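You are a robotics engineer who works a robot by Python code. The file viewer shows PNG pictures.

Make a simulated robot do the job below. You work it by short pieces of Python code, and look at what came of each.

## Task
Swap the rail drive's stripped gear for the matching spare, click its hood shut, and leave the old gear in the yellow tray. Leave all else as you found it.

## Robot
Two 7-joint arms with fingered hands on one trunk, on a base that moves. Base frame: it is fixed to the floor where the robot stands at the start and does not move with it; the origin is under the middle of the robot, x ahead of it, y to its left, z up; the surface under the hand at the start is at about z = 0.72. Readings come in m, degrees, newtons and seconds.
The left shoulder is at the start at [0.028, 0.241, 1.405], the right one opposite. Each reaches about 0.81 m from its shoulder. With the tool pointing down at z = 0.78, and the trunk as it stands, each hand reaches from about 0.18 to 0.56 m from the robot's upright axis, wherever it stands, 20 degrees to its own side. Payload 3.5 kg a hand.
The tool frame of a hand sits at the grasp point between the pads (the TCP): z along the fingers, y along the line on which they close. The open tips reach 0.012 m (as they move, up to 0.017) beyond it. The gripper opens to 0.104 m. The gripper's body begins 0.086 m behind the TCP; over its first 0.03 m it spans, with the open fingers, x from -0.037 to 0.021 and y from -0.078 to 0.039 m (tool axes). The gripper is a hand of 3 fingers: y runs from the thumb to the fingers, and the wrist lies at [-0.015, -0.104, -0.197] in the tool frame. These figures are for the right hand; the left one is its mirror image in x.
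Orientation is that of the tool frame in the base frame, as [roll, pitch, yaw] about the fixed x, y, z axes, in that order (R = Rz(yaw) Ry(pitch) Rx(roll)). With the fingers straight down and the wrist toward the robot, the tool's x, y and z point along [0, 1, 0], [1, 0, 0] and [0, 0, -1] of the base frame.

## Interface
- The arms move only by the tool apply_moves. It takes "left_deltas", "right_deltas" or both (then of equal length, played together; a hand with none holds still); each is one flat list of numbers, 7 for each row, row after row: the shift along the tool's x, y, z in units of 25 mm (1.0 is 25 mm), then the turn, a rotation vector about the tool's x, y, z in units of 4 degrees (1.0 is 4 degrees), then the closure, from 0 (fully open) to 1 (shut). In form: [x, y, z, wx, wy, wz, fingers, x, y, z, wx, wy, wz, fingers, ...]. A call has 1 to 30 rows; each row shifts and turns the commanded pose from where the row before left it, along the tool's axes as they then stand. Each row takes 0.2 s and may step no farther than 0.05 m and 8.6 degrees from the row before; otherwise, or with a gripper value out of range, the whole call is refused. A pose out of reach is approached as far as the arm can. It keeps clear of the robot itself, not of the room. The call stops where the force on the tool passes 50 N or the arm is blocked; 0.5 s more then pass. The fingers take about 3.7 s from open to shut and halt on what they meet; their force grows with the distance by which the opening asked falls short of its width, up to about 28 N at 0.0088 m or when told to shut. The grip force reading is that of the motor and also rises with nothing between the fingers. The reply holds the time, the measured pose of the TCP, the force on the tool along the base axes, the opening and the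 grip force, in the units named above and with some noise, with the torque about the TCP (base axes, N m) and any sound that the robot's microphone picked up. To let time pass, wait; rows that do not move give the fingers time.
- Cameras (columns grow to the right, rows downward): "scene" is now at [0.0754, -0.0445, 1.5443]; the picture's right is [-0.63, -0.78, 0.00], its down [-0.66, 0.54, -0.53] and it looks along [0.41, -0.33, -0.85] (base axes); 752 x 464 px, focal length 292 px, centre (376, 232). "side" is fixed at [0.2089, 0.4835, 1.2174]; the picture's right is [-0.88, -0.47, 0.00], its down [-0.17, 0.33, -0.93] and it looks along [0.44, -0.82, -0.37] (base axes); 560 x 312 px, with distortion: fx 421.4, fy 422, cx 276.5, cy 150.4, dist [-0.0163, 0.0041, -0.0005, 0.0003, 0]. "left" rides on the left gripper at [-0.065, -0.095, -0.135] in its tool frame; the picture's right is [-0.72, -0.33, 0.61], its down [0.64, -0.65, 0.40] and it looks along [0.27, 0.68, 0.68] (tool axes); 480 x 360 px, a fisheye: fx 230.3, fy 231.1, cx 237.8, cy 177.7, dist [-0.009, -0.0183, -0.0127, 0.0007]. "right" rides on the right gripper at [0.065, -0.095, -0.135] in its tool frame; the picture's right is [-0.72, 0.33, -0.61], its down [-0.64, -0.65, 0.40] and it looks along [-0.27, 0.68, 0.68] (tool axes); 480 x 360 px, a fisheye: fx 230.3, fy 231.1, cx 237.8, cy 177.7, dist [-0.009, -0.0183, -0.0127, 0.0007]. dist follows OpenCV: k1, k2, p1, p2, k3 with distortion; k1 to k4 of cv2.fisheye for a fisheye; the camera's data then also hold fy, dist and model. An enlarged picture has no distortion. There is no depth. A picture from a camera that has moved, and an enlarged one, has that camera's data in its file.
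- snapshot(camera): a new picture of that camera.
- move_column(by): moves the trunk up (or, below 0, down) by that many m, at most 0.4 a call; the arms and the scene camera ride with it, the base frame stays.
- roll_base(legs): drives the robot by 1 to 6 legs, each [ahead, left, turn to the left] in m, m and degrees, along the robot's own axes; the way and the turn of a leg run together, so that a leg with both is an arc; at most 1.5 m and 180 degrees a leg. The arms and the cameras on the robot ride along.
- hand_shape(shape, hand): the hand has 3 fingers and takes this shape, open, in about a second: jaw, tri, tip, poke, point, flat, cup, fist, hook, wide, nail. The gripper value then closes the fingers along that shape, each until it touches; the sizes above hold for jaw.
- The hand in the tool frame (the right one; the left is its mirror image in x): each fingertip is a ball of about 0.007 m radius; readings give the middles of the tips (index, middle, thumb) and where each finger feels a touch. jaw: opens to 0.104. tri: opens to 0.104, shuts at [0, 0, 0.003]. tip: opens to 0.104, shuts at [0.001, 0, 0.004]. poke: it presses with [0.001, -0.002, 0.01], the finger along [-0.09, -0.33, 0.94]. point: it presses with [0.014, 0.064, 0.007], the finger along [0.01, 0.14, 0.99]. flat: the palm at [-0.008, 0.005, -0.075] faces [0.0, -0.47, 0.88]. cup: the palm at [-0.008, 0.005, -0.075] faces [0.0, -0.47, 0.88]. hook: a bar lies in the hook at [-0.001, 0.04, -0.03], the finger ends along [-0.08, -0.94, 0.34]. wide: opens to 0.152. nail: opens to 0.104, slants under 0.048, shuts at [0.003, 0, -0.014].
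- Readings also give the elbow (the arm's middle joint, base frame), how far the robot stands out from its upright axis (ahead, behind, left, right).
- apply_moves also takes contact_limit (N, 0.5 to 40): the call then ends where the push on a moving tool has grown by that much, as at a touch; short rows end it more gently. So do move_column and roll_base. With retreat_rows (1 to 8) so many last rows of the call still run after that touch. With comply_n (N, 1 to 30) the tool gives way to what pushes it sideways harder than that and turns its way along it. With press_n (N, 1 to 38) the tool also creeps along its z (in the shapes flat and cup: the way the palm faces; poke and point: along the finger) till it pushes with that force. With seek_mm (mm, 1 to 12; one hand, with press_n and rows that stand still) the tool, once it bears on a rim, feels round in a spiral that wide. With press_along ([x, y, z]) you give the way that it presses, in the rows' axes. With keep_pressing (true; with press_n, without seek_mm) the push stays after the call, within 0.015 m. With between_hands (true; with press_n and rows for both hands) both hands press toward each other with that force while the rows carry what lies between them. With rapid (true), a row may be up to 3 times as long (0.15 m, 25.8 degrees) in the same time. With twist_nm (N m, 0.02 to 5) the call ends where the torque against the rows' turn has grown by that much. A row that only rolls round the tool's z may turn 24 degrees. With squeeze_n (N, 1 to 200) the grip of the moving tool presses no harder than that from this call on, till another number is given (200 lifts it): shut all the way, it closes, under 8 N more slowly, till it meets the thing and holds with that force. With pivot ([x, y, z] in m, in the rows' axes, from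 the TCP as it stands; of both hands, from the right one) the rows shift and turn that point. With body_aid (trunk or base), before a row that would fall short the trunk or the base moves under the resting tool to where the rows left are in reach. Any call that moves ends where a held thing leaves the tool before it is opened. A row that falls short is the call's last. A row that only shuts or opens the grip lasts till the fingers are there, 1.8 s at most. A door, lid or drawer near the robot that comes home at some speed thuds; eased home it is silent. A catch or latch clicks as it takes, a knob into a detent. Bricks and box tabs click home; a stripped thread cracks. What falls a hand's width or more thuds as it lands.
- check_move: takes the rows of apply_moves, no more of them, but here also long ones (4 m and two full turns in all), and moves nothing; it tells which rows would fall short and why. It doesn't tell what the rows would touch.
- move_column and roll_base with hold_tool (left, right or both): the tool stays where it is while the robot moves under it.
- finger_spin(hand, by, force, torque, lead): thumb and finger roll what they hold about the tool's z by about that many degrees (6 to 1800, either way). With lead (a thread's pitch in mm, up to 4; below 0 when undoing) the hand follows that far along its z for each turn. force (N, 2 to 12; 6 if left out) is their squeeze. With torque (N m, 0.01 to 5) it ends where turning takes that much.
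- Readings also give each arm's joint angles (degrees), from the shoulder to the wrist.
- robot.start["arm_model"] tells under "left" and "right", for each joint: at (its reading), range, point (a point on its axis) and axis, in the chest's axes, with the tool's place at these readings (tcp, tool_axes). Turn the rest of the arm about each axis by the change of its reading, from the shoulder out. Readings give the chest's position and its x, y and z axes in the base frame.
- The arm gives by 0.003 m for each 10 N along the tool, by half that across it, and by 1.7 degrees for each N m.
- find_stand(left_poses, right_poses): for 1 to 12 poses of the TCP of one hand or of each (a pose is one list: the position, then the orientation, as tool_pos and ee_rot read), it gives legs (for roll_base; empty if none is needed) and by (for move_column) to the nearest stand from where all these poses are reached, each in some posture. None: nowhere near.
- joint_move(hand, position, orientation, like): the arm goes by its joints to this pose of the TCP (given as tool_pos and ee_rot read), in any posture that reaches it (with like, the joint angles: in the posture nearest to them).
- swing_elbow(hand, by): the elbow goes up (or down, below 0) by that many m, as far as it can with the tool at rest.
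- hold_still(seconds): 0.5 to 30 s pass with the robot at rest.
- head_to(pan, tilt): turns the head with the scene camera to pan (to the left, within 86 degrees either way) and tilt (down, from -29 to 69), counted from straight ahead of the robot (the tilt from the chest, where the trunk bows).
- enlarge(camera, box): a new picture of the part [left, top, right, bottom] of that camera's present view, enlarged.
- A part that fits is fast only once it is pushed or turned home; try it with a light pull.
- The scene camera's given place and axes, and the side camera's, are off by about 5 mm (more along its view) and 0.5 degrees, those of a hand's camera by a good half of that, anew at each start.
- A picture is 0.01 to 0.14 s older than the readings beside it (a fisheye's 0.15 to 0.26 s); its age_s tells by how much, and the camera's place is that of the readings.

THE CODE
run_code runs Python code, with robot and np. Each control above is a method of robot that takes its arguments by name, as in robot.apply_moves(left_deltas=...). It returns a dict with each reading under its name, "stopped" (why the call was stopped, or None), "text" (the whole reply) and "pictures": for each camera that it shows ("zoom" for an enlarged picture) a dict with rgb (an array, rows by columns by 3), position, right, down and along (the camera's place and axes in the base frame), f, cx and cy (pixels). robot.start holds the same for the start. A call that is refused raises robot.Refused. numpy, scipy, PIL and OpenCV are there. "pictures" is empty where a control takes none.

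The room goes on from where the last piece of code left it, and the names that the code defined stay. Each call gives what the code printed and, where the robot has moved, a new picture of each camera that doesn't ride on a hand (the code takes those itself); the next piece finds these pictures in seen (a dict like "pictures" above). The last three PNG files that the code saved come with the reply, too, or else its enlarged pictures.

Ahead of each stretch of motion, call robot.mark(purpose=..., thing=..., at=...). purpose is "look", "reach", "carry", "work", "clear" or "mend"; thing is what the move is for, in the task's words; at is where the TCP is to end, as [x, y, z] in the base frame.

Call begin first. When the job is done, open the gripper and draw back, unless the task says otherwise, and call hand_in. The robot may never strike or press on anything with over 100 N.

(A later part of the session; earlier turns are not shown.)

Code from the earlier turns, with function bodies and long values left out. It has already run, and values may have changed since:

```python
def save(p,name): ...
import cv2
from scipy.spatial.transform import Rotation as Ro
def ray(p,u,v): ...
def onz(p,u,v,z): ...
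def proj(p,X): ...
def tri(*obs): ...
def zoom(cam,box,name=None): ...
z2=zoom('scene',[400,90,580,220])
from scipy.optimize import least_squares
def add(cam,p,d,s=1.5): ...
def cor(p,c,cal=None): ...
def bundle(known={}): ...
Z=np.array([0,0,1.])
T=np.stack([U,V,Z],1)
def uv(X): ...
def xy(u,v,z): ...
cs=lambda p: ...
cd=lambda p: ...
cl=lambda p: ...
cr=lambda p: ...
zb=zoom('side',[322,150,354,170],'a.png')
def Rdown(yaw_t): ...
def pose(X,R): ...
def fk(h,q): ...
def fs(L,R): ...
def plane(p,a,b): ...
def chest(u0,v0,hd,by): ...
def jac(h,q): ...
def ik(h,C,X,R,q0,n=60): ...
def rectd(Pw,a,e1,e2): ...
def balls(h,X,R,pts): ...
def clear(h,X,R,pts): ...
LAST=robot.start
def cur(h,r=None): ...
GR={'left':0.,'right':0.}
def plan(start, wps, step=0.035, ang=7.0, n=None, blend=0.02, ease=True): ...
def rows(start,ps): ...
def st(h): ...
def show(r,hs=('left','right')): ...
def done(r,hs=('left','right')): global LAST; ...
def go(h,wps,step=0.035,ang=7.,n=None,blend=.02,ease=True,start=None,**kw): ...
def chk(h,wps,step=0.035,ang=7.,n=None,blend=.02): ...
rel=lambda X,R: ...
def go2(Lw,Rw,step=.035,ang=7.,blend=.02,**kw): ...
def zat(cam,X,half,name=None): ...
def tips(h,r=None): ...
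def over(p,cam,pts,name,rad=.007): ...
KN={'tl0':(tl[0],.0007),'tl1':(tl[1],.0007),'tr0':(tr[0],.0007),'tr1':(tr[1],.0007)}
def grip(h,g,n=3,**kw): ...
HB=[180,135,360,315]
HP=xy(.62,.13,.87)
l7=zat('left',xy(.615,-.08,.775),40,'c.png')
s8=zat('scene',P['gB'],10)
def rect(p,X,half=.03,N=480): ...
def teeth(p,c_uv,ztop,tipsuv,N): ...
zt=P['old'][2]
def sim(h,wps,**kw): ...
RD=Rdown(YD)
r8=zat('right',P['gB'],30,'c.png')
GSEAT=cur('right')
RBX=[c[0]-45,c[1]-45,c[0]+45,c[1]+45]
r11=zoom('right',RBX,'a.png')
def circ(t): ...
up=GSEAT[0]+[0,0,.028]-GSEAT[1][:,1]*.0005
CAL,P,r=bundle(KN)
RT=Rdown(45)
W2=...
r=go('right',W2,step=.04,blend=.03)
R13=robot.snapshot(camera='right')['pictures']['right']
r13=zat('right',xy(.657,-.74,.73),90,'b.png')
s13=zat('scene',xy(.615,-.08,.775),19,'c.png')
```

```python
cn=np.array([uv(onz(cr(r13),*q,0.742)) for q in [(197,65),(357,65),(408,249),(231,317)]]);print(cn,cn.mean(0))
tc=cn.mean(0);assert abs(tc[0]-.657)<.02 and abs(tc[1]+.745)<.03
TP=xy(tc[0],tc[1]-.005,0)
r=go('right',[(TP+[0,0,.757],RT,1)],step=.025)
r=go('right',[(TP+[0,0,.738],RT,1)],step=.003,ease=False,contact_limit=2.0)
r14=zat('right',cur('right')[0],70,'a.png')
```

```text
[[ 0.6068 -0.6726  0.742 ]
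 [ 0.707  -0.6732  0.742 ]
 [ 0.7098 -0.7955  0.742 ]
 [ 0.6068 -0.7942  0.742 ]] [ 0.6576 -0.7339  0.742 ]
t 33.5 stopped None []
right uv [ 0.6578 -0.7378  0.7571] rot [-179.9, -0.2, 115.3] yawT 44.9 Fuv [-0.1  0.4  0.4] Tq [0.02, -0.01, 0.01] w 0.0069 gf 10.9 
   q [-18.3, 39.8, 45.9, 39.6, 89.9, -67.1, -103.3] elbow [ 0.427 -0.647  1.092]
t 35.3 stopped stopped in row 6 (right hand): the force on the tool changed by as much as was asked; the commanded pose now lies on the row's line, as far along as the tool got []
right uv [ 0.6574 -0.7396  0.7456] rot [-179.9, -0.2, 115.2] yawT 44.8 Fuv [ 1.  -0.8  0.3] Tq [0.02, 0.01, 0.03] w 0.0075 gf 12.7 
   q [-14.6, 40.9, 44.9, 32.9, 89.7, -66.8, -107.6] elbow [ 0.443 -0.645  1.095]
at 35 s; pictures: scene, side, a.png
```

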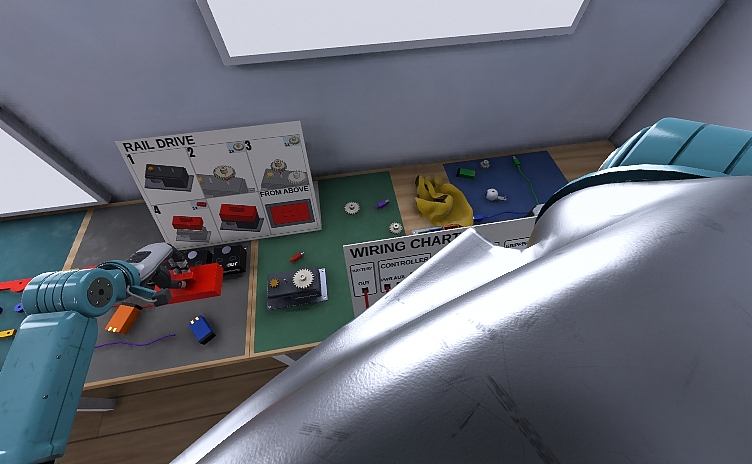

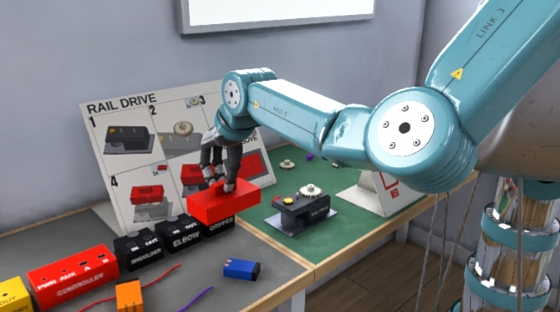

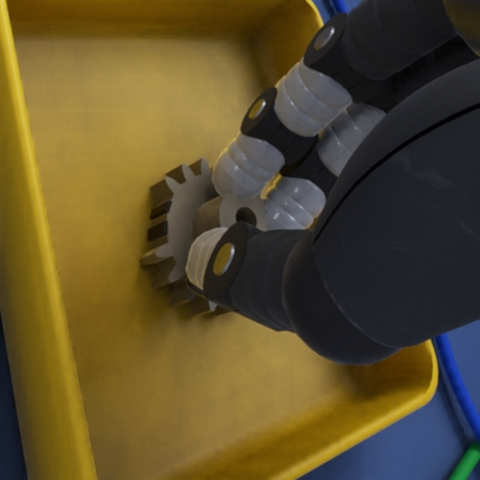

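```python
phBig=teeth(cs(s13),(493,176),zt,[(531,82),(499,83),(467,92),(437,109),(411,132),(391,160),(380,190),(377,221),(383,252),(398,279),(420,300),(450,315),(483,322),(517,320),(550,310),(581,291),(607,267),(627,238),(637,208),(637,177),(630,147),(613,121),(592,101),(564,87)],24)
YB=92.;RBg=Rdown(YB)
BG=P['gB']-RBg@np.array([-.0016,.0002,0])
W3=[(xy(.662,-.74,.83),Rdown(52),.72),(xy(.69,-.72,.90),Rdown(66),.72),(xy(.745,-.55,.91),Rdown(84),.72),(BG+[0,0,.165],RBg,.72),(BG+[0,0,.10],RBg,.72)]
sim('right',W3+[(BG,RBg,.72)],step=.04,blend=.025)
C=(np.array(LAST['chest position']),np.array(LAST['chest axes']).T)
for q2 in (15,25,35,45,55):
    q,e,pts=ik('right',C,BG,RBg,[13,q2,-7-(q2-31)*2,57,73+(q2-31)*1.5,-64,-88]);print(q.round(0),round(e,4),uv(pts[3]),clear('right',BG,RBg,pts))
```

```text
c [ 0.6163 -0.1069] hub [ 0.6164 -0.1066] OD 0.0518 ang [-178. -164. -148. -133. -118. -104.  -89.  -74.  -58.  -44.  -28.  -13.    2.   16.   31.   46.   61.   76.   91.  106.  121.  136.  152.  167.] phase 1.4 fit 0.99
[ 0.658 -0.74   0.759] [ -18.   40.   46.   39.   90.  -68. -104.] 0.0 [ 0.43 -0.65  1.1 ] ('cam', 0.108)
[ 0.66  -0.74   0.787] [-23.  40.  48.  48.  90. -70. -99.] 0.0 [ 0.41 -0.66  1.1 ] ('palm', 0.102)
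[ 0.664 -0.738  0.824] [-29.  41.  50.  57.  91. -73. -95.] 0.0 [ 0.4  -0.67  1.11] ('palm', 0.096)
[ 0.674 -0.731  0.858] [-31.  44.  51.  62.  93. -78. -94.] 0.0 [ 0.4  -0.68  1.13] ('fing', 0.093)
[ 0.687 -0.718  0.887] [-31.  47.  51.  65.  94. -82. -93.] 0.0 [ 0.41 -0.69  1.14] ('fing', 0.09)
[ 0.699 -0.692  0.9  ] [-31.  48.  49.  70.  94. -83. -91.] 0.0 [ 0.42 -0.69  1.14] ('fing', 0.092)
[ 0.71  -0.657  0.904] [-28.  49.  45.  75.  93. -83. -88.] 0.0 [ 0.43 -0.69  1.14] ('palm', 0.096)
[ 0.722 -0.621  0.906] [-25.  50.  40.  79.  92. -82. -85.] 0.0 [ 0.44 -0.68  1.14] ('thumb', 0.1)
[ 0.734 -0.585  0.908] [-21.  51.  34.  81.  92. -81. -82.] 0.0 [ 0.45 -0.68  1.13] ('cam', 0.1)
[ 0.743 -0.548  0.909] [-16.  52.  27.  84.  91. -81. -80.] 0.0 [ 0.47 -0.67  1.13] ('cam', 0.104)
[ 0.746 -0.511  0.908] [-12.  52.  22.  87.  89. -79. -76.] 0.0 [ 0.48 -0.66  1.13] ('cam', 0.106)
[ 0.748 -0.473  0.906] [ -8.  51.  16.  90.  87. -77. -72.] 0.0 [ 0.49 -0.65  1.12] ('cam', 0.107)
[ 0.75  -0.435  0.905] [ -3.  50.   9.  91.  84. -77. -68.] 0.0 [ 0.5  -0.64  1.11] ('cam', 0.109)
[ 0.751 -0.399  0.901] [  3.  48.   3.  92.  81. -76. -65.] 0.0 [ 0.51 -0.62  1.1 ] ('cam', 0.109)
[ 0.752 -0.375  0.886] [  7.  45.  -1.  90.  78. -75. -66.] 0.0 [ 0.52 -0.6   1.09] ('cam', 0.1)
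[ 0.752 -0.37   0.854] [  8.  42.  -4.  84.  77. -73. -70.] 0.0 [ 0.52 -0.59  1.08] ('cam', 0.08)
[ 0.752 -0.369  0.816] [  9.  39.  -6.  77.  76. -70. -75.] 0.0 [ 0.52 -0.57  1.07] ('cam', 0.067)
[ 0.752 -0.369  0.778] [ 12.  36.  -7.  68.  76. -67. -82.] 0.0 [ 0.52 -0.56  1.06] ('fore', 0.047)
[ 0.752 -0.369  0.75 ] [ 14.  33.  -8.  60.  76. -65. -88.] 0.0 [ 0.52 -0.54  1.06] ('fore', 0.034)
[ 0.752 -0.369  0.737] [ 16.  32.  -9.  55.  76. -64. -92.] 0.0 [ 0.53 -0.53  1.06] ('fore', 0.029)
every row is in reach
right fingertips at the last pose, as now bent (base frame): [[0.581, -0.588, 0.733], [0.595, -0.597, 0.732], [0.579, -0.612, 0.733]]
[ 17.  19.  18.  55.  52. -77. -98.] 0.0 [ 0.5106 -0.4822  1.0359] ('fore', 0.013)
[ 15.  26.   3.  55.  66. -69. -94.] 0.0 [ 0.518  -0.5128  1.0468] ('fore', 0.021)
[ 16.  34. -13.  55.  80. -62. -91.] 0.0 [ 0.5313 -0.5376  1.0634] ('fore', 0.032)
[ 20.  41. -30.  55.  94. -54. -91.] 0.0 [ 0.5483 -0.554   1.0829] ('fore', 0.047)
[ 25.  46. -46.  55. 107. -47. -92.] 0.0 [ 0.5652 -0.5619  1.1015] ('fore', 0.061)
at 35 s; pictures: scene, side
```

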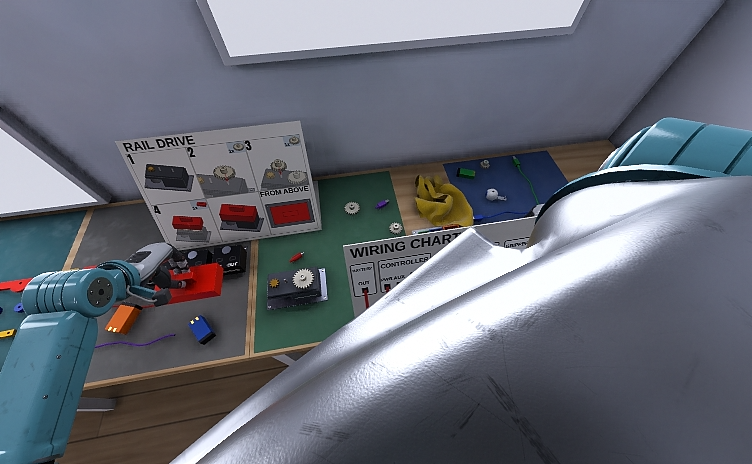

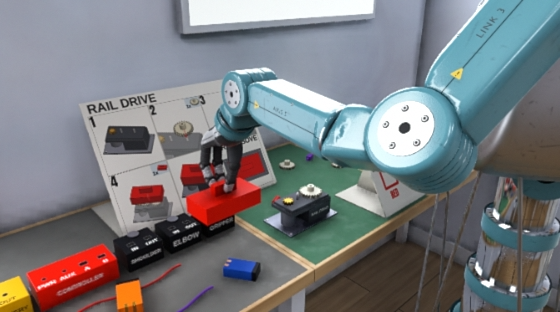

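```python
robot.mark(purpose='clear',thing='the old gear',at=xy(.662,-.74,.82).tolist())
s=st('right');s=(s[0],s[1],.72);ps=plan(s,W3,step=.04,blend=.025);rw=rows(s,ps)
r=done(robot.apply_moves(right_deltas=[0,0,0,0,0,0,.72]+rw[:21]),('right',));GR['right']=.72
R15=r['pictures'].get('right') or robot.snapshot(camera='right')['pictures']['right'];save(R15,'a.png')
assert r['stopped'] is None
robot.mark(purpose='reach',thing='the matching spare gear',at=BG.tolist())
r=done(robot.apply_moves(right_deltas=rw[21:]),('right',))
r16=zat('right',P['gB'],45,'b.png');print(proj(cr(r16),P['gB']))
sim('right',[(BG,RBg,.72)],step=.03)
```

```text
t 37.5 stopped None []
right uv [ 0.6637 -0.7349  0.8243] rot [-180.0, 0.2, 122.6] yawT 52.2 Fuv [ 0.1 -0.2  0.6] Tq [-0.01, -0.05, -0.07] w 0.029 gf 0.0 
   q [-28.8, 40.6, 50.5, 58.3, 90.8, -73.6, -94.4] elbow [ 0.396 -0.668  1.116]
t 40.8 stopped None []
right uv [ 0.7498 -0.3685  0.8361] rot [-179.5, 0.4, 162.7] yawT 92.3 Fuv [-0.3 -0.3 -0.1] Tq [-0.03, -0.03, -0.01] w 0.029 gf 0.0 
   q [7.9, 40.5, -4.3, 82.4, 75.2, -71.4, -71.8] elbow [ 0.515 -0.586  1.076]
[[267.695  207.9935]]
[ 0.75  -0.369  0.828] [  8.  40.  -5.  81.  75. -71. -73.] 0.0 [ 0.51 -0.58  1.07] ('cam', 0.067)
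[ 0.75  -0.369  0.81 ] [  9.  38.  -6.  77.  75. -69. -76.] 0.0 [ 0.51 -0.57  1.07] ('fore', 0.063)
[ 0.751 -0.369  0.786] [ 11.  36.  -7.  71.  75. -68. -80.] 0.0 [ 0.52 -0.56  1.06] ('fore', 0.05)
[ 0.752 -0.369  0.763] [ 13.  34.  -7.  64.  75. -66. -85.] 0.0 [ 0.52 -0.55  1.06] ('fore', 0.039)
[ 0.752 -0.369  0.745] [ 15.  32.  -8.  58.  75. -65. -89.] 0.0 [ 0.52 -0.54  1.06] ('fore', 0.031)
[ 0.752 -0.369  0.737] [ 16.  32.  -8.  55.  75. -64. -92.] 0.0 [ 0.53 -0.53  1.06] ('fore', 0.028)
every row is in reach
right fingertips at the last pose, as now bent (base frame): [[0.585, -0.577, 0.733], [0.602, -0.581, 0.733], [0.578, -0.621, 0.734]]
at 41 s; pictures: scene, side, a.png, b.png
```

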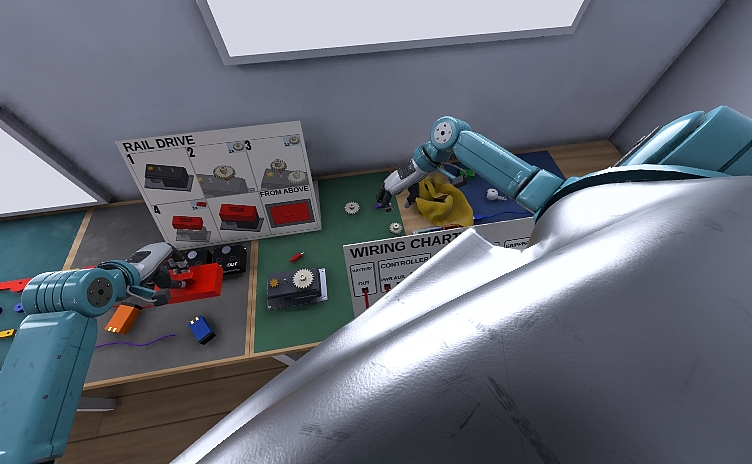

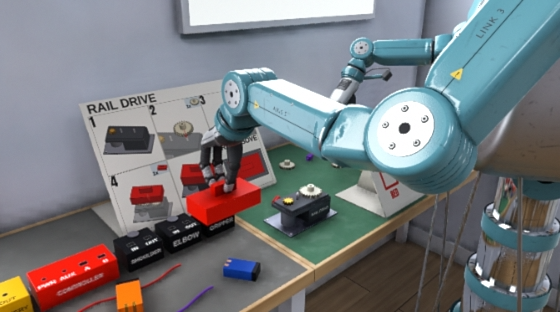

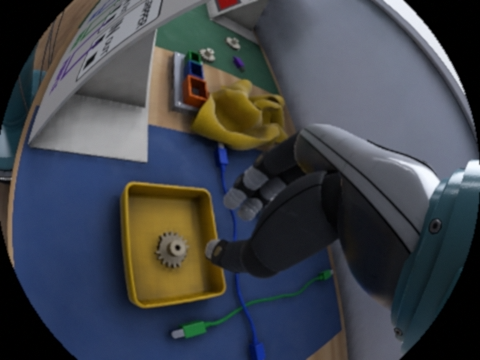

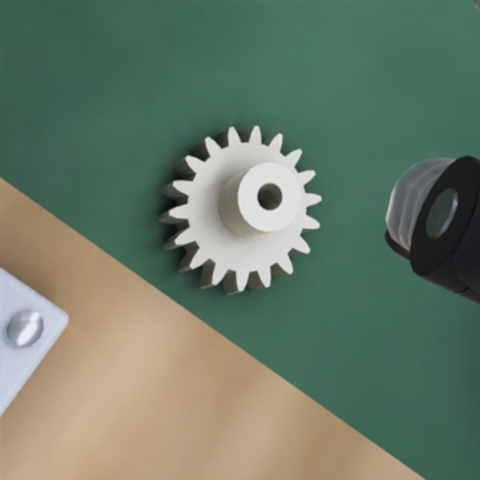

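```python
p0=robot.start['pictures']['right'];X0,R0=cur('right',robot.start)
def campose(h,n=1):
    sx=1 if h=='right' else -1
    rt=np.array([-.7192,.3266*sx,-.6133*sx]);al=np.array([-.2685*sx,.6834,.6789]);Rc=np.stack([rt,np.cross(al,rt),al],1)
    out=[]
    for i in range(n):
        p=robot.snapshot(camera=h)['pictures'][h];R=Ro.from_matrix(np.stack([p['right'],p['down'],p['along']],1)@Rc.T)
        out.append(np.r_[uv(p['position']-R.as_matrix()@[.065*sx,-.095,-.135]),R.as_euler('xyz',degrees=True)%360])
    return np.array(out)
print(campose('right',4))
print('r16',uv(r16['position']))
for z in(.7367,.740):print(uv(onz(cr(r16),270,196,z)),uv(onz(cr(r8),265,215,z)),uv(onz(cs(s8),378,228,z)),uv(onz(cd(zb),282,151,z)),uv(onz(cl(l7),400,163,z)))
r17=zat('right',P['gB'],45,'b.png');print(proj(cr(r17),P['gB']))
tr=tips('right');s17=zat('scene',(tr.mean(0)+P['gB'])/2,22);over(s17,'scene',list(tr)+[P['gB']],'a.png')
```

```text
[[  0.7501  -0.3685   0.8348 180.4072   0.4239 162.6999]
 [  0.7501  -0.3685   0.8348 180.4072   0.4239 162.6999]
 [  0.7501  -0.3685   0.8348 180.4072   0.4239 162.6999]
 [  0.7501  -0.3685   0.8348 180.4072   0.4239 162.6999]]
r16 [ 0.688  -0.4651  0.97  ]
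[ 0.7527 -0.3664  0.7367] [ 0.7544 -0.3688  0.7367] [ 0.7532 -0.3693  0.7367] [ 0.7537 -0.3693  0.7367] [ 0.7546 -0.3692  0.7367]
[ 0.7518 -0.3677  0.74  ] [ 0.7528 -0.3685  0.74  ] [ 0.7512 -0.3687  0.74  ] [ 0.7487 -0.3632  0.74  ] [ 0.7518 -0.3639  0.74  ]
[[267.695  207.9935]]
at 41 s; pictures: b.png, a.png
```

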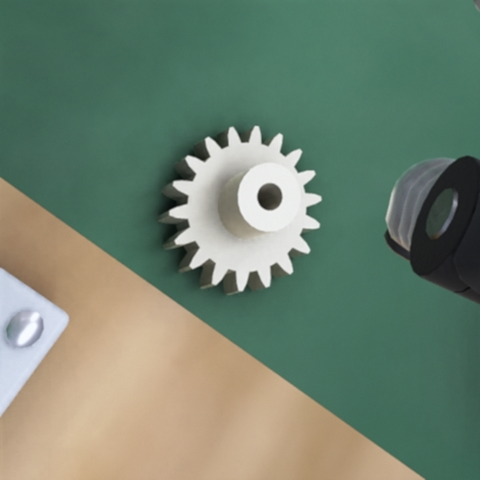

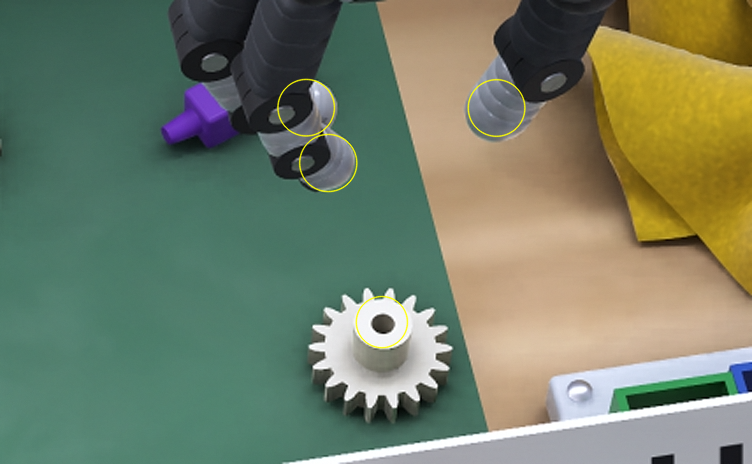

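```python
def st2(h):
    c=campose(h)[0];return (xy(*c[:3]),Ro.from_euler('xyz',c[3:],degrees=True).as_matrix(),GR[h])
GB=xy(.752,-.368,.7395);OFF=np.array([-.0018,.0002,0])
BG=GB-RBg@OFF
r=go('right',[(BG+[0,0,.022],RBg,.76)],step=.022,start=st2('right'))
print(campose('right'))
tr=tips('right');r18=zat('right',GB+[0,0,.006],50);over(r18,'right',list(tr)+[GB],'a.png');print(proj(cr(r18),GB))
s18=zat('scene',GB+[0,0,.006],14);over(s18,'scene',list(tr)+[GB],'b.png');print(proj(cs(s18),GB))
```

```text
t 42.4 stopped None []
right uv [ 0.7506 -0.3669  0.7628] rot [179.7, -0.1, 162.3] yawT 91.9 Fuv [ 0.  -0.6  0.7] Tq [-0.04, 0.02, 0.03] w 0.0263 gf 0.1 
   q [12.5, 34.0, -7.3, 64.2, 75.3, -66.0, -85.2] elbow [ 0.517 -0.546  1.059]
[[  0.7514  -0.3674   0.7627 179.6956 359.9409 162.2733]]
[[232.9605 224.396 ]]
[[373.2707 257.6879]]
at 42 s; pictures: scene, side, a.png, b.png
```

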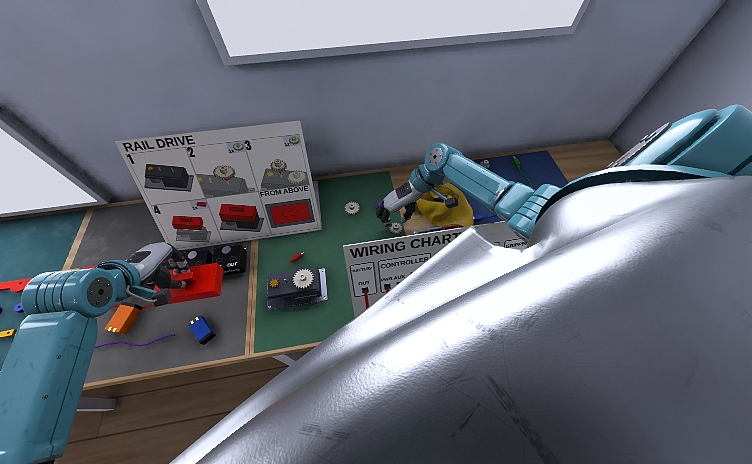

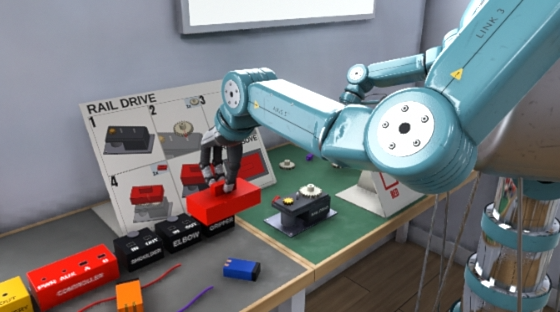

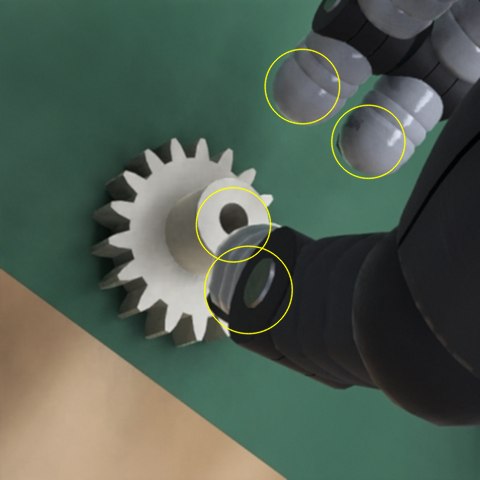

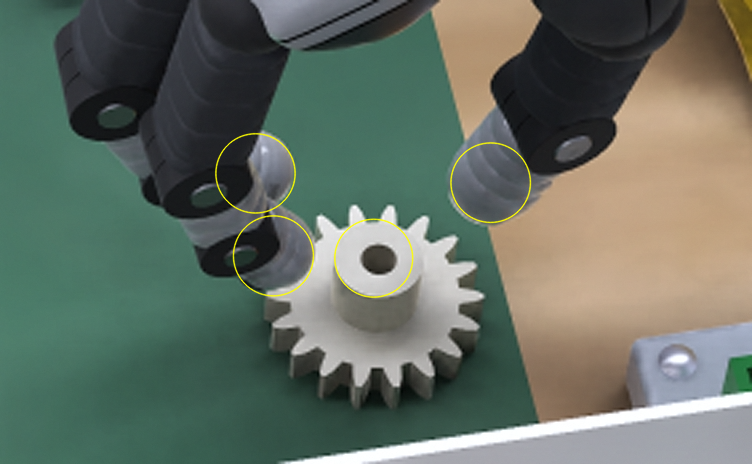

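```python
h2=onz(cr(r18),234,217,GB[2]);print(uv(h2))
GB2=.4*GB+.6*h2;BG=GB2-RBg@OFF
r=go('right',[(BG+[0,0,.008],RBg,.78),(BG+[0,0,-.002],RBg,.78)],step=.003,blend=.002,contact_limit=2.0,start=st2('right'));print(r['right_fingertips'],r.get('right_touch'))
print(campose('right'))
r19=zoom('right',RBX,'a.png');s19=zat('scene',GB,14,'b.png');l19=zat('left',GB,14,'c.png')
```

```text
[ 0.7515 -0.3666  0.7395]
t 45.2 stopped stopped in row 11 (right hand): the force on the tool changed by as much as was asked; the commanded pose now lies on the row's line, as far along as the tool got []
right uv [ 0.7483 -0.3666  0.7409] rot [-180.0, -0.2, 162.6] yawT 92.2 Fuv [ 0.6 -0.1  0.2] Tq [0.04, 0.0, -0.02] w 0.0239 gf 0.0 
   q [14.6, 31.8, -8.2, 57.6, 75.1, -64.3, -89.9] elbow [ 0.522 -0.536  1.055]
[[0.0057, 0.0181, 0.0038], [-0.0111, 0.0189, 0.0046], [0.0002, -0.0193, 0.0028]] [None, [-0.0069, 0.0175, 0.0112], None]
[[  0.7488  -0.3669   0.7398 179.9927 359.8475 162.5932]]
at 45 s; pictures: scene, side, a.png, b.png, c.png
```

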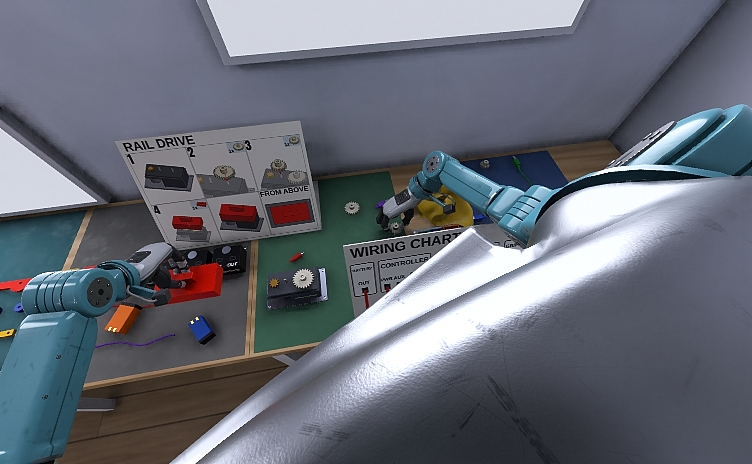

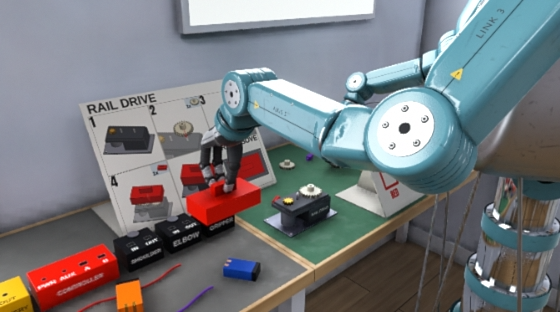

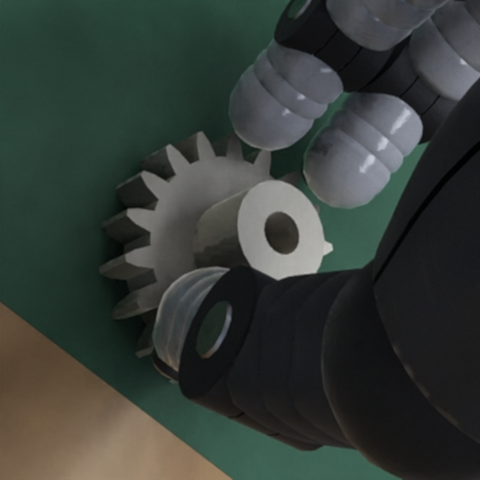

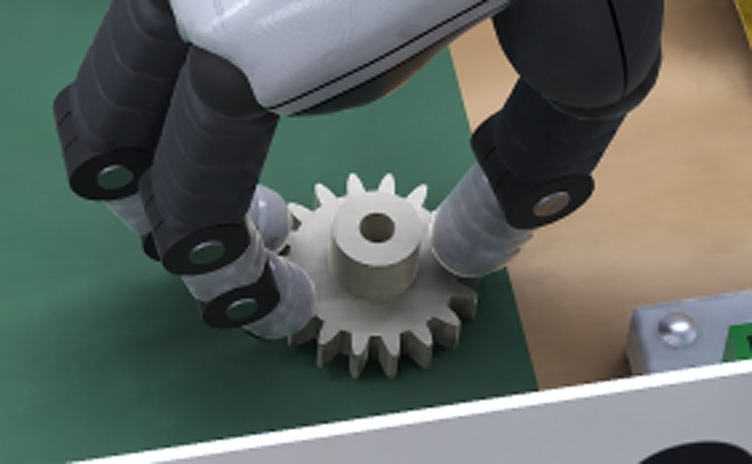

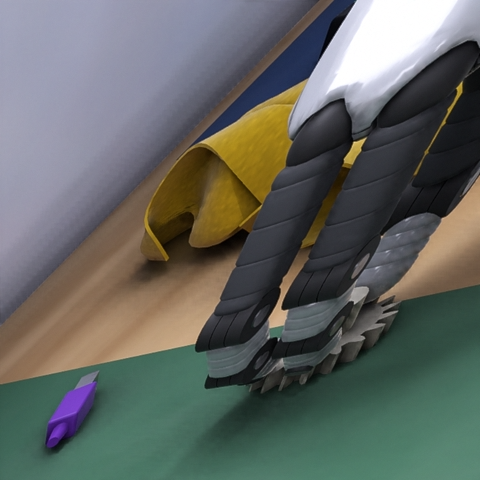

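```python
X,R,_=st2('right');hub=onz(cr(r19),281,233,X[2]+.0007);print('hub',uv(hub),'in tool',R.T@(hub-X))
# same measure for the old gear when gripped, against its touch circle
ho=onz(cr(r11),270,216,.7925);print('old in tool (camera)',GSEAT[1].T@(ho-GSEAT[0]))
d=(R.T@(hub-X)-np.array([-.0022,.0005,0]))*.8;d[2]=-.0005;print(d)
assert np.abs(d).max()<.004
r=robot.apply_moves(right_deltas=[*(d/.025),0,0,0,.78]+[0,0,0,0,0,0,1]*3,squeeze_n=12);GR['right']=1;done(r,('right',))
print(r['right_fingertips'],r.get('right_touch'),r.get('right_mean force'));print(campose('right'))
r20=zoom('right',RBX,'a.png');s20=zat('scene',GB,14,'b.png')
```

```text
hub [ 0.7514 -0.3675  0.7405] in tool [-0.0026 -0.0008 -0.0007]
old in tool (camera) [ 0.0002 -0.0006  0.0015]
[-0.0003 -0.001  -0.0005]
t 47.1 stopped None []
right uv [ 0.7472 -0.3693  0.74  ] rot [-180.0, -0.2, 162.6] yawT 92.2 Fuv [ 1.1  0.9 -0.8] Tq [0.01, -0.03, 0.02] w 0.0071 gf 8.8 
   q [14.3, 32.1, -8.0, 58.0, 75.2, -64.4, -89.9] elbow [ 0.521 -0.536  1.054]
[[0.0066, 0.009, 0.004], [-0.0105, 0.0098, 0.0043], [0.0017, -0.0125, 0.0031]] [[0.0022, 0.0045, 0.0022], [-0.0074, 0.0066, 0.0041], [-0.0001, -0.007, 0.0031]] [0.02, -0.03, 0.19]
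[[  0.7484  -0.3687   0.7407 180.0101 359.9494 162.5131]]
at 47 s; pictures: scene, side, a.png, b.png
```

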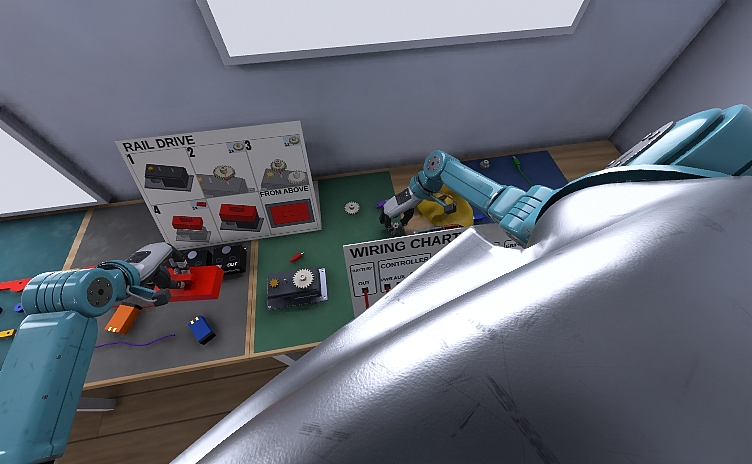

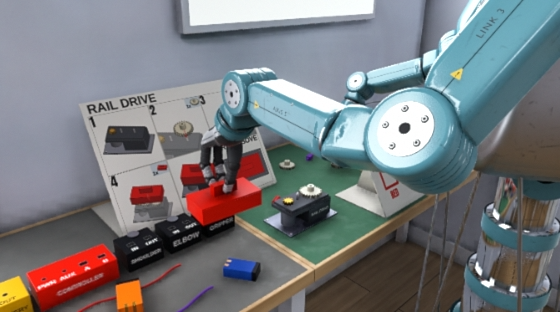

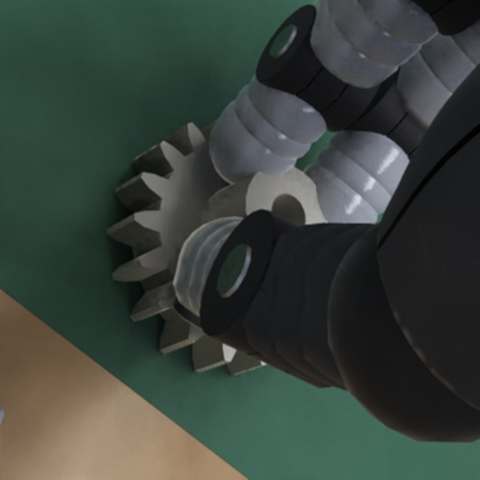

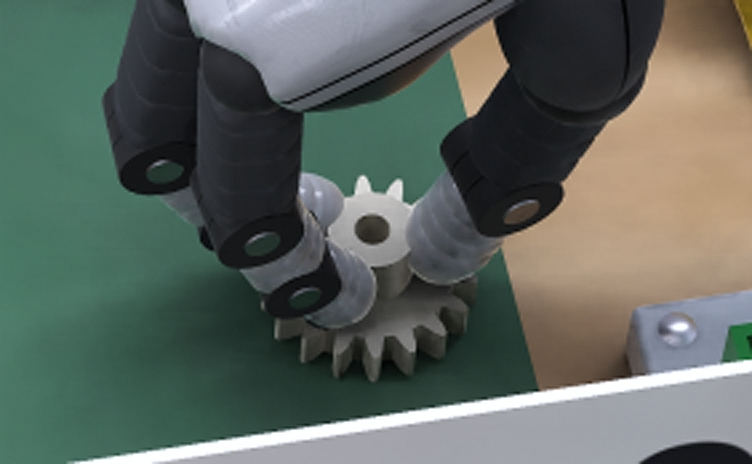

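```python
l21=zoom('left',HB,'a.png');d21=zat('side',HP-[0,0,.02],38,'b.png');show(LAST,('left',));print(LAST['left_fingertips'],LAST.get('left_touch'))
```

```text
t 47.1 stopped None []
left uv [0.6186 0.128  0.8698] rot [-180.0, 0.0, 70.3] yawT -0.1 Fuv [-1.5 -0.8 -0.5] Tq [0.02, 0.03, 0.03] w 0.0094 gf 27.6 
   q [32.6, 21.6, -38.4, 84.2, 31.5, -58.7, 3.7] elbow [0.234 0.145 1.064]
[[-0.0049, 0.0104, 0.0033], [0.011, 0.0119, 0.0041], [0.0034, -0.0147, 0.0025]] [[-0.0047, 0.0055, 0.003], [0.0104, 0.0083, 0.0046], [0.0016, -0.009, 0.003]]
at 47 s; pictures: a.png, b.png
```

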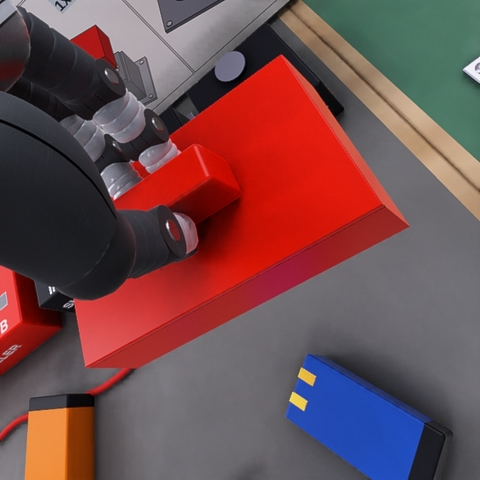

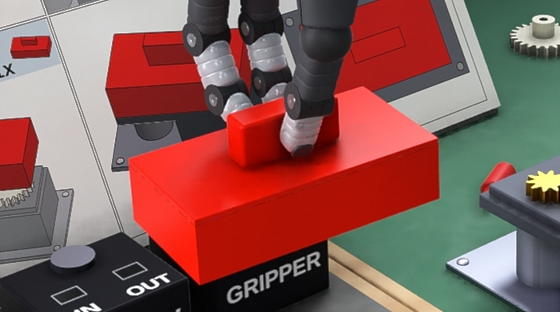

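```python
ph=teeth(cs(s20),(372,228),.7405,[(363,176),(399,180),(477,276),(468,307),(445,334),(413,351),(374,358),(335,351),(302,335),(275,309)],18)
YI=92.1-60-ph-1.0;RI=Rdown(YI);print(YI)
SH=xy(.6167,-.0645,.7905)
IN=SH-RI@np.array([-.0018,0,0])
X=cur('right')[0]
W4=[(X+[0,0,.12],RBg,1),(xy(.73,-.22,.885),Rdown(68),1),(xy(.64,-.09,.875),Rdown(YI+4),1),(IN+[0,0,.06],RI,1),(IN+[0,0,.030],RI,1)]
sim('right',W4,step=.035,blend=.02)
```

```text
c [ 0.7503 -0.3676] hub [ 0.7508 -0.3675] OD 0.0389 ang [-168. -148. -126. -106.  -28.   -8.  108.  130.  150.  171.] phase -8.5 fit 0.86
39.63004160179625
[ 0.747 -0.369  0.752] [ 13.  33.  -8.  62.  75. -65. -87.] 0.0 [ 0.52 -0.54  1.06] ('fore', 0.032)
[ 0.747 -0.369  0.777] [ 11.  35.  -7.  69.  75. -67. -82.] 0.0 [ 0.52 -0.56  1.06] ('fore', 0.044)
[ 0.747 -0.369  0.81 ] [  9.  38.  -5.  77.  75. -69. -76.] 0.0 [ 0.51 -0.57  1.07] ('cam', 0.061)
[ 0.747 -0.367  0.841] [  8.  41.  -4.  84.  76. -72. -71.] 0.0 [ 0.51 -0.59  1.08] ('cam', 0.07)
[ 0.745 -0.351  0.861] [  7.  41.  -4.  89.  73. -72. -63.] 0.0 [ 0.51 -0.59  1.08] ('cam', 0.075)
[ 0.742 -0.321  0.868] [  8.  39.  -6.  94.  68. -69. -52.] 0.0 [ 0.51 -0.58  1.07] ('cam', 0.071)
[ 0.738 -0.288  0.874] [  9.  36.  -8.  97.  60. -68. -42.] 0.0 [ 0.51 -0.56  1.06] ('cam', 0.067)
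[ 0.734 -0.256  0.879] [ 11.  32. -11. 100.  52. -68. -32.] 0.0 [ 0.51 -0.54  1.05] ('cam', 0.066)
[ 0.727 -0.224  0.883] [ 12.  28. -13. 102.  43. -69. -22.] 0.0 [ 0.5  -0.52  1.04] ('cam', 0.064)
[ 0.713 -0.196  0.883] [ 12.  23. -16. 104.  34. -69. -14.] 0.0 [ 0.49 -0.5   1.03] ('cam', 0.059)
[ 0.694 -0.168  0.881] [ 12.  18. -18. 106.  24. -71.  -6.] 0.0 [ 0.48 -0.48  1.02] ('thumb', 0.05)
[ 0.675 -0.141  0.879] [ 11.  12. -21. 107.  14. -72.   1.] 0.0 [ 0.46 -0.45  1.01] ('thumb', 0.041)
[ 0.657 -0.114  0.877] [ 10.   6. -24. 106.   4. -73.   8.] 0.0 [ 0.44 -0.42  1.01] ('thumb', 0.053)
[ 0.638 -0.089  0.87 ] [  9.   0. -27. 103.  -6. -72.  14.] 0.0 [ 0.42 -0.4   1.01] ('flange', 0.069)
[ 0.622 -0.07   0.852] [  8.  -3. -29.  99. -12. -69.  19.] 0.0 [ 0.41 -0.38  1.01] ('flange', 0.074)
[ 0.617 -0.064  0.831] [  8.  -4. -29.  94. -14. -65.  21.] 0.0 [ 0.4  -0.38  1.01] ('flange', 0.071)
[ 0.616 -0.063  0.821] [  8.  -4. -29.  92. -15. -63.  22.] 0.0 [ 0.4  -0.38  1.01] ('flange', 0.068)
every row is in reach
right fingertips at the last pose, as now bent (base frame): [[0.567, -0.257, 0.817], [0.573, -0.272, 0.816], [0.549, -0.269, 0.817]]
at 47 s; pictures: scene, side
```

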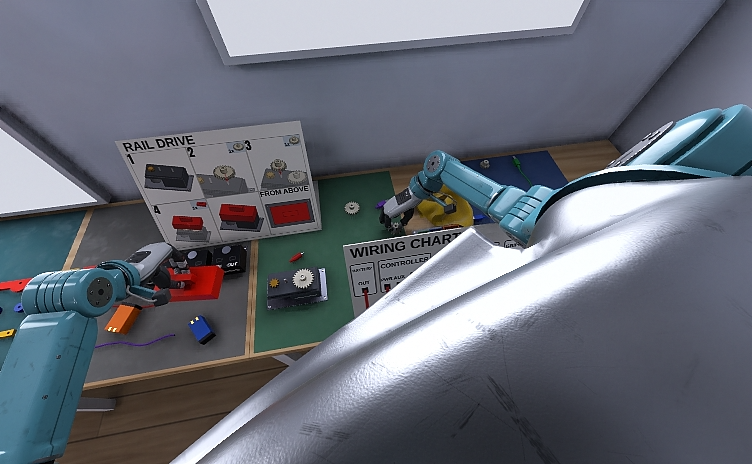

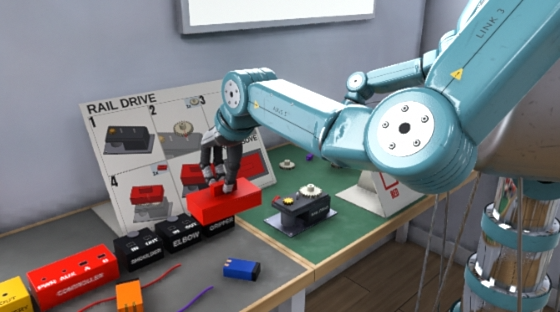

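```python
s=st2('right')
W4=[(s[0]+[0,0,.125],RBg,1),(xy(.735,-.22,.905),Rdown(68),1),(xy(.645,-.088,.89),Rdown(YI+4),1),(IN+[0,0,.065],RI,1),(IN+[0,0,.026],RI,1)]
ps=plan(s,W4,step=.035,blend=.02)
robot.mark(purpose='carry',thing='the matching spare gear',at=IN.tolist())
r=done(robot.apply_moves(right_deltas=rows(s,ps),left_deltas=[0,0,0,0,0,0,1]*len(ps),squeeze_n=12))
print(r['right_fingertips'],r.get('right_touch'));print(r['left_fingertips'],r.get('left_touch'));print(campose('right'))
r22=zoom('right',RBX,'a.png');d22=zat('side',SH+[0,0,.003],16,'b.png');l22=zat('left',SH+[0,0,.003],22,'c.png')
```

```text
t 51.2 stopped None []
left uv [0.6186 0.1281 0.8699] rot [-180.0, 0.0, 70.3] yawT -0.1 Fuv [ 0.2  0.2 -1.2] Tq [0.0, 0.0, 0.0] w 0.0121 gf 12.0 
   q [32.6, 21.6, -38.4, 84.3, 31.5, -58.7, 3.7] elbow [0.234 0.145 1.064]
right uv [ 0.6146 -0.0625  0.8141] rot [-179.8, -0.1, 110.1] yawT 39.7 Fuv [ 0.6  0.3 -1. ] Tq [-0.01, 0.04, -0.02] w 0.0061 gf 11.4 
   q [16.9, 7.5, -45.6, 91.3, -7.6, -65.6, 39.3] elbow [ 0.468 -0.409  1.014]
[[0.0069, 0.0087, 0.0043], [-0.0105, 0.0098, 0.0043], [-0.0006, -0.0118, 0.0027]] [[0.0033, 0.0061, 0.0045], [-0.0081, 0.0062, 0.004], [-0.0003, -0.0053, 0.003]]
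[[-0.0065, 0.0099, 0.0025], [0.0104, 0.0115, 0.0026], [0.0002, -0.0149, 0.0031]] [[-0.0065, 0.0062, 0.0033], [0.0113, 0.0055, 0.0034], [0.0004, -0.0098, 0.0026]]
[[  0.6148  -0.0633   0.8158 180.0425 359.841  110.1567]]
at 51 s; pictures: scene, side, a.png, b.png, c.png
```

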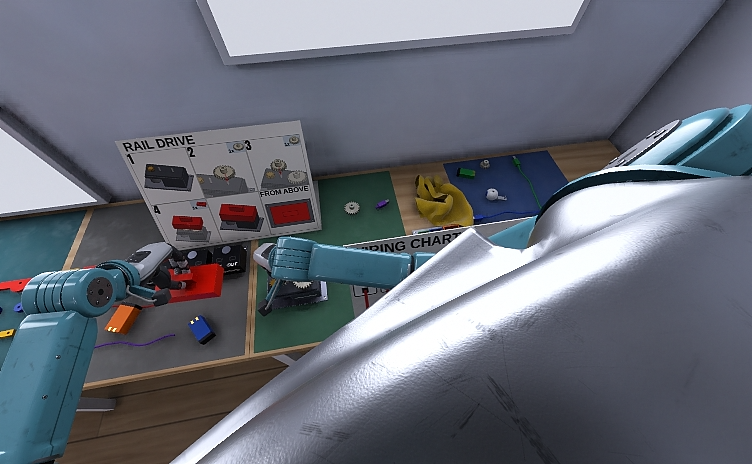

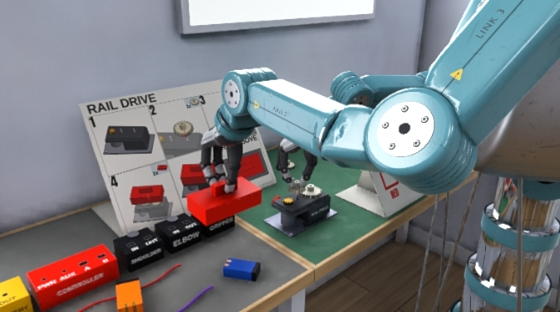

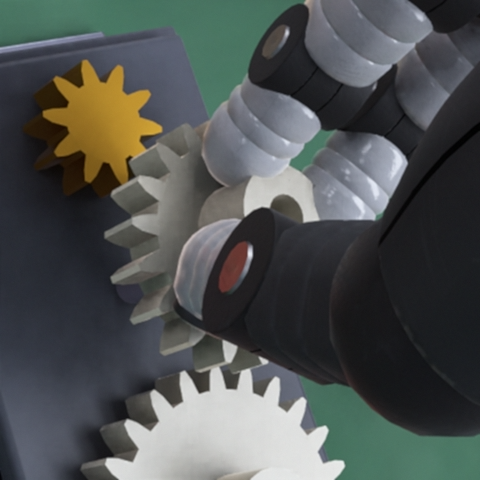

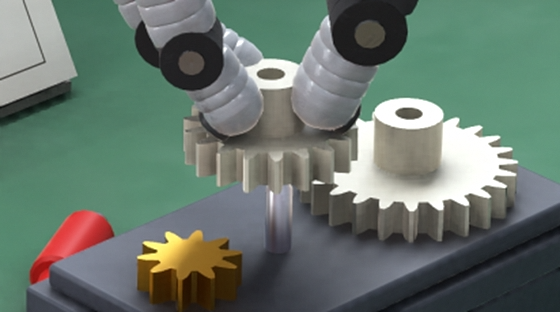

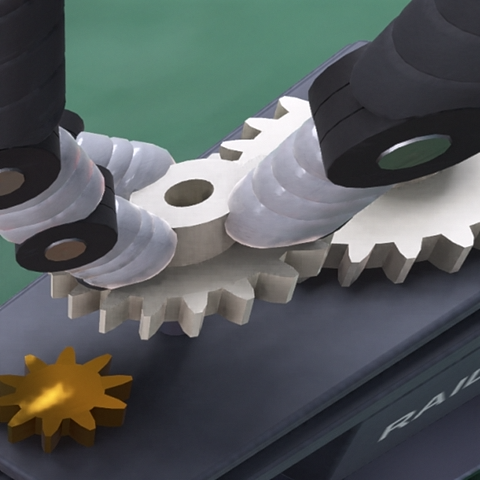

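```python
PIN=xy(.6168,-.0364,.7785)
def shifted(p,X,obs):
    q=dict(p);e=np.array(obs)-proj(p,X)[0];q['cx']=p['cx']+e[0];q['cy']=p['cy']+e[1];print('shift',e);return q
qd=shifted(cd(d22),PIN,(189.5,251));ql=shifted(cl(l22),PIN,(55,394));qr=shifted(cr(r22),PIN,(102.5,123))
print('big side',proj(qd,P['big']),'shaft side',proj(qd,np.array([SH-[0,0,.02],SH-[0,0,.008],SH+[0,0,.025]])))
Xh,e=tri((qd,270.5,74),(ql,189.5,192.5),(qr,286,211));print('hub',uv(Xh),e)
TT=[(ql,[(71,291),(103,306),(146,314),(198,311),(249,297),(295,275)]),(qd,[(218,154),(245,160),(276,161),(306,158),(332,151)]),(qr,[(137,178),(131,218),(132,262)])]
def gpts(x,dz=-.012,r=.02):
    a=np.radians(x[5]+20*np.arange(18));Rg=Ro.from_rotvec(np.radians([x[3],x[4],0])).as_matrix()
    return (np.c_[r*np.cos(a),r*np.sin(a),np.full(18,dz)]@Rg.T+x[:3])@T.T
def gres(x):
    r=[]
    for q,o in[(qd,(270.5,74)),(ql,(189.5,192.5)),(qr,(286,211))]: r+=list(1.5*(proj(q,xy(*x[:3]))[0]-o))
    for q,os in TT:
        m=proj(q,gpts(x))
        for o in os: dd=m-o;r+=list(dd[np.linalg.norm(dd,axis=1).argmin()])
    return r
s=least_squares(gres,np.r_[uv(Xh),0,0,0],x_scale=[.001]*3+[1]*3);gx=s.x;print(gx,np.round(s.fun,0));print('bottom',uv(gpts(gx,-.02).mean(0)))
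for q,n in[(qd,'a.png'),(ql,'b.png'),(qr,'c.png')]:
    im=q['rgb'].copy()
    for dz in(-.012,-.02):
        for c in proj(q,gpts(gx,dz)): cv2.circle(im,(int(c[0]),int(c[1])),2,(255,0,0),-1)
    for c in proj(q,SH+np.outer(np.linspace(-.02,.025,10),Z)): cv2.circle(im,(int(c[0]),int(c[1])),2,(0,80,255),-1)
    save(im,n)
```

```text
shift [ 2.2458 -3.5069]
shift [-0.1489  0.8025]
shift [-0.8023 -4.0364]
big side [[408.897  109.3031]] shaft side [[278.616  242.7361]
 [279.6423 196.0535]
 [282.5156  65.356 ]]
hub [ 0.6196 -0.0638  0.8136] [0.001, 0.001, 0.0009]
[ 0.6189 -0.0638  0.8147 -8.8656  2.4088 -6.458 ] [  4. -11.  -3.   3.  -5.   5.   1.   2.  -3.   4.  -4.   4.  -6.   5.  -3.   5.   1.   3.   2.  -1.   2.  -1.   1.  -2.   2.  -5.   3.  -8.  -0.   4.  -1.
   3.   4.   3.]
bottom [ 0.6181 -0.0669  0.7949]
at 51 s; pictures: a.png, b.png, c.png
```

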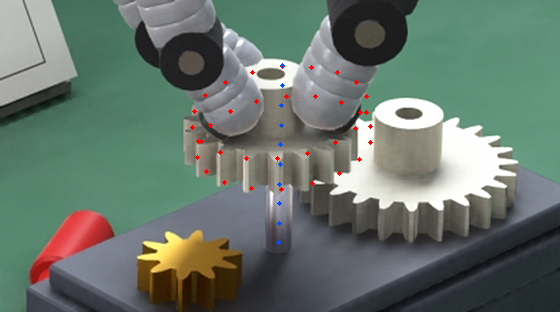

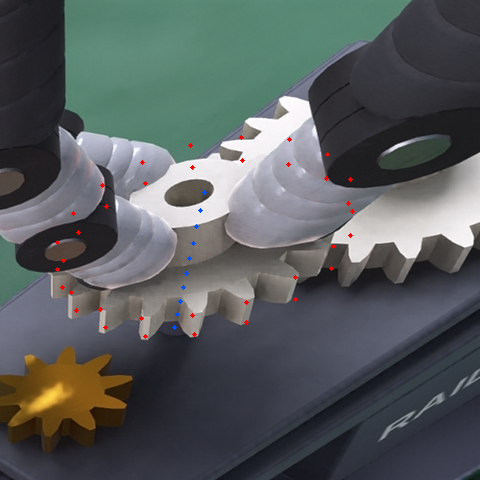

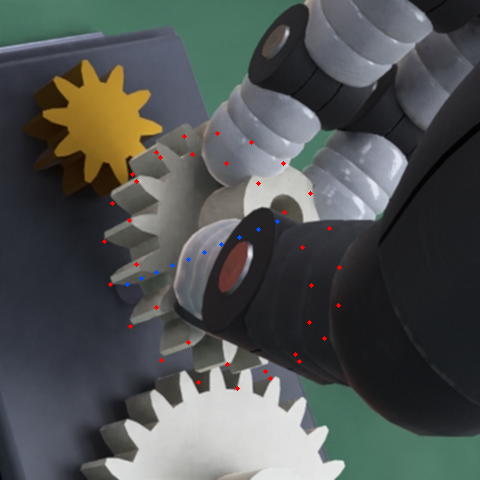

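```python
PIN=xy(.6168,-.0364,.7796)
qd=shifted(cd(d22),PIN,(189.5,251));ql=shifted(cl(l22),PIN,(55,394));qr=shifted(cr(r22),PIN,(102.5,123))
Xh,e=tri((qd,270.5,74),(ql,189.5,192.5),(qr,286,211));print('hub',uv(Xh),e)
TB=[(ql,[(52,297),(70,316),(101,333),(144,340),(193,336),(245,323),(289,301)]),(qd,[(197,176),(217,186),(244,191),(274,192),(304,189)]),(qr,[(111,194),(104,236),(112,280),(132,322),(161,354),(197,371)])]
def gres(x):
    r=[];sh={id(qd):x[6:8],id(ql):x[8:10],id(qr):x[10:12]}
    for q,o in[(qd,(270.5,74)),(ql,(189.5,192.5)),(qr,(286,211))]: r+=list(1.5*(proj(q,xy(*x[:3]))[0]+sh[id(q)]-o))
    for L,dz in((TT,-.012),(TB,-.02)):
      for q,os in L:
        m=proj(q,gpts(x,dz))+sh[id(q)]
        for o in os: dd=m-o;r+=list(dd[np.linalg.norm(dd,axis=1).argmin()])
    m=proj(qd,gpts(x))+x[6:8];r+=[2*(m[:,0].min()-183),2*(m[:,0].max()-358)]
    return r+list(x[6:]*.7)
ss=[least_squares(gres,np.r_[uv(Xh),0,0,p_,np.zeros(6)],x_scale=[.001]*3+[1]*9) for p_ in(-8,-4,0,4,8)]
s=min(ss,key=lambda s:s.cost);gx=s.x;print([round(s.cost) for s in ss]);print(gx,np.round(s.fun,0));print('bottom',uv(gpts(gx,-.02).mean(0)))
for q,n in[(qd,'a.png'),(ql,'b.png'),(qr,'c.png')]:
    im=q['rgb'].copy()
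    for dz in(-.012,-.02):
        for c in proj(q,gpts(gx,dz)): cv2.circle(im,(int(c[0]),int(c[1])),2,(255,0,0),-1)
    for c in proj(q,SH+np.outer(np.linspace(-.02,.025,10),Z)): cv2.circle(im,(int(c[0]),int(c[1])),2,(0,80,255),-1)
    save(im,n)
```

```text
shift [2.1896 0.8447]
shift [-0.2922  3.2708]
shift [-3.8064 -2.118 ]
hub [ 0.6195 -0.0637  0.8146] [0.0009, 0.0009, 0.0008]
Traceback (most recent call last):
  File "code39", line 14, in <module>
    ss=[least_squares(gres,np.r_[uv(Xh),0,0,p_,np.zeros(6)],x_scale=[.001]*3+[1]*9) for p_ in(-8,-4,0,4,8)]
        ~~~~~~~~~~~~~^^^^^^^^^^^^^^^^^^^^^^^^^^^^^^^^^^^^^^^^^^^^^^^^^^^^^^^^^^^^^^
  File "code39", line 10, in gres
    m=proj(q,gpts(x,dz))+sh[id(q)]
                         ~~^^^^^^^
KeyError: 140405178396800
at 51 s; pictures: none, as the robot has not moved
```

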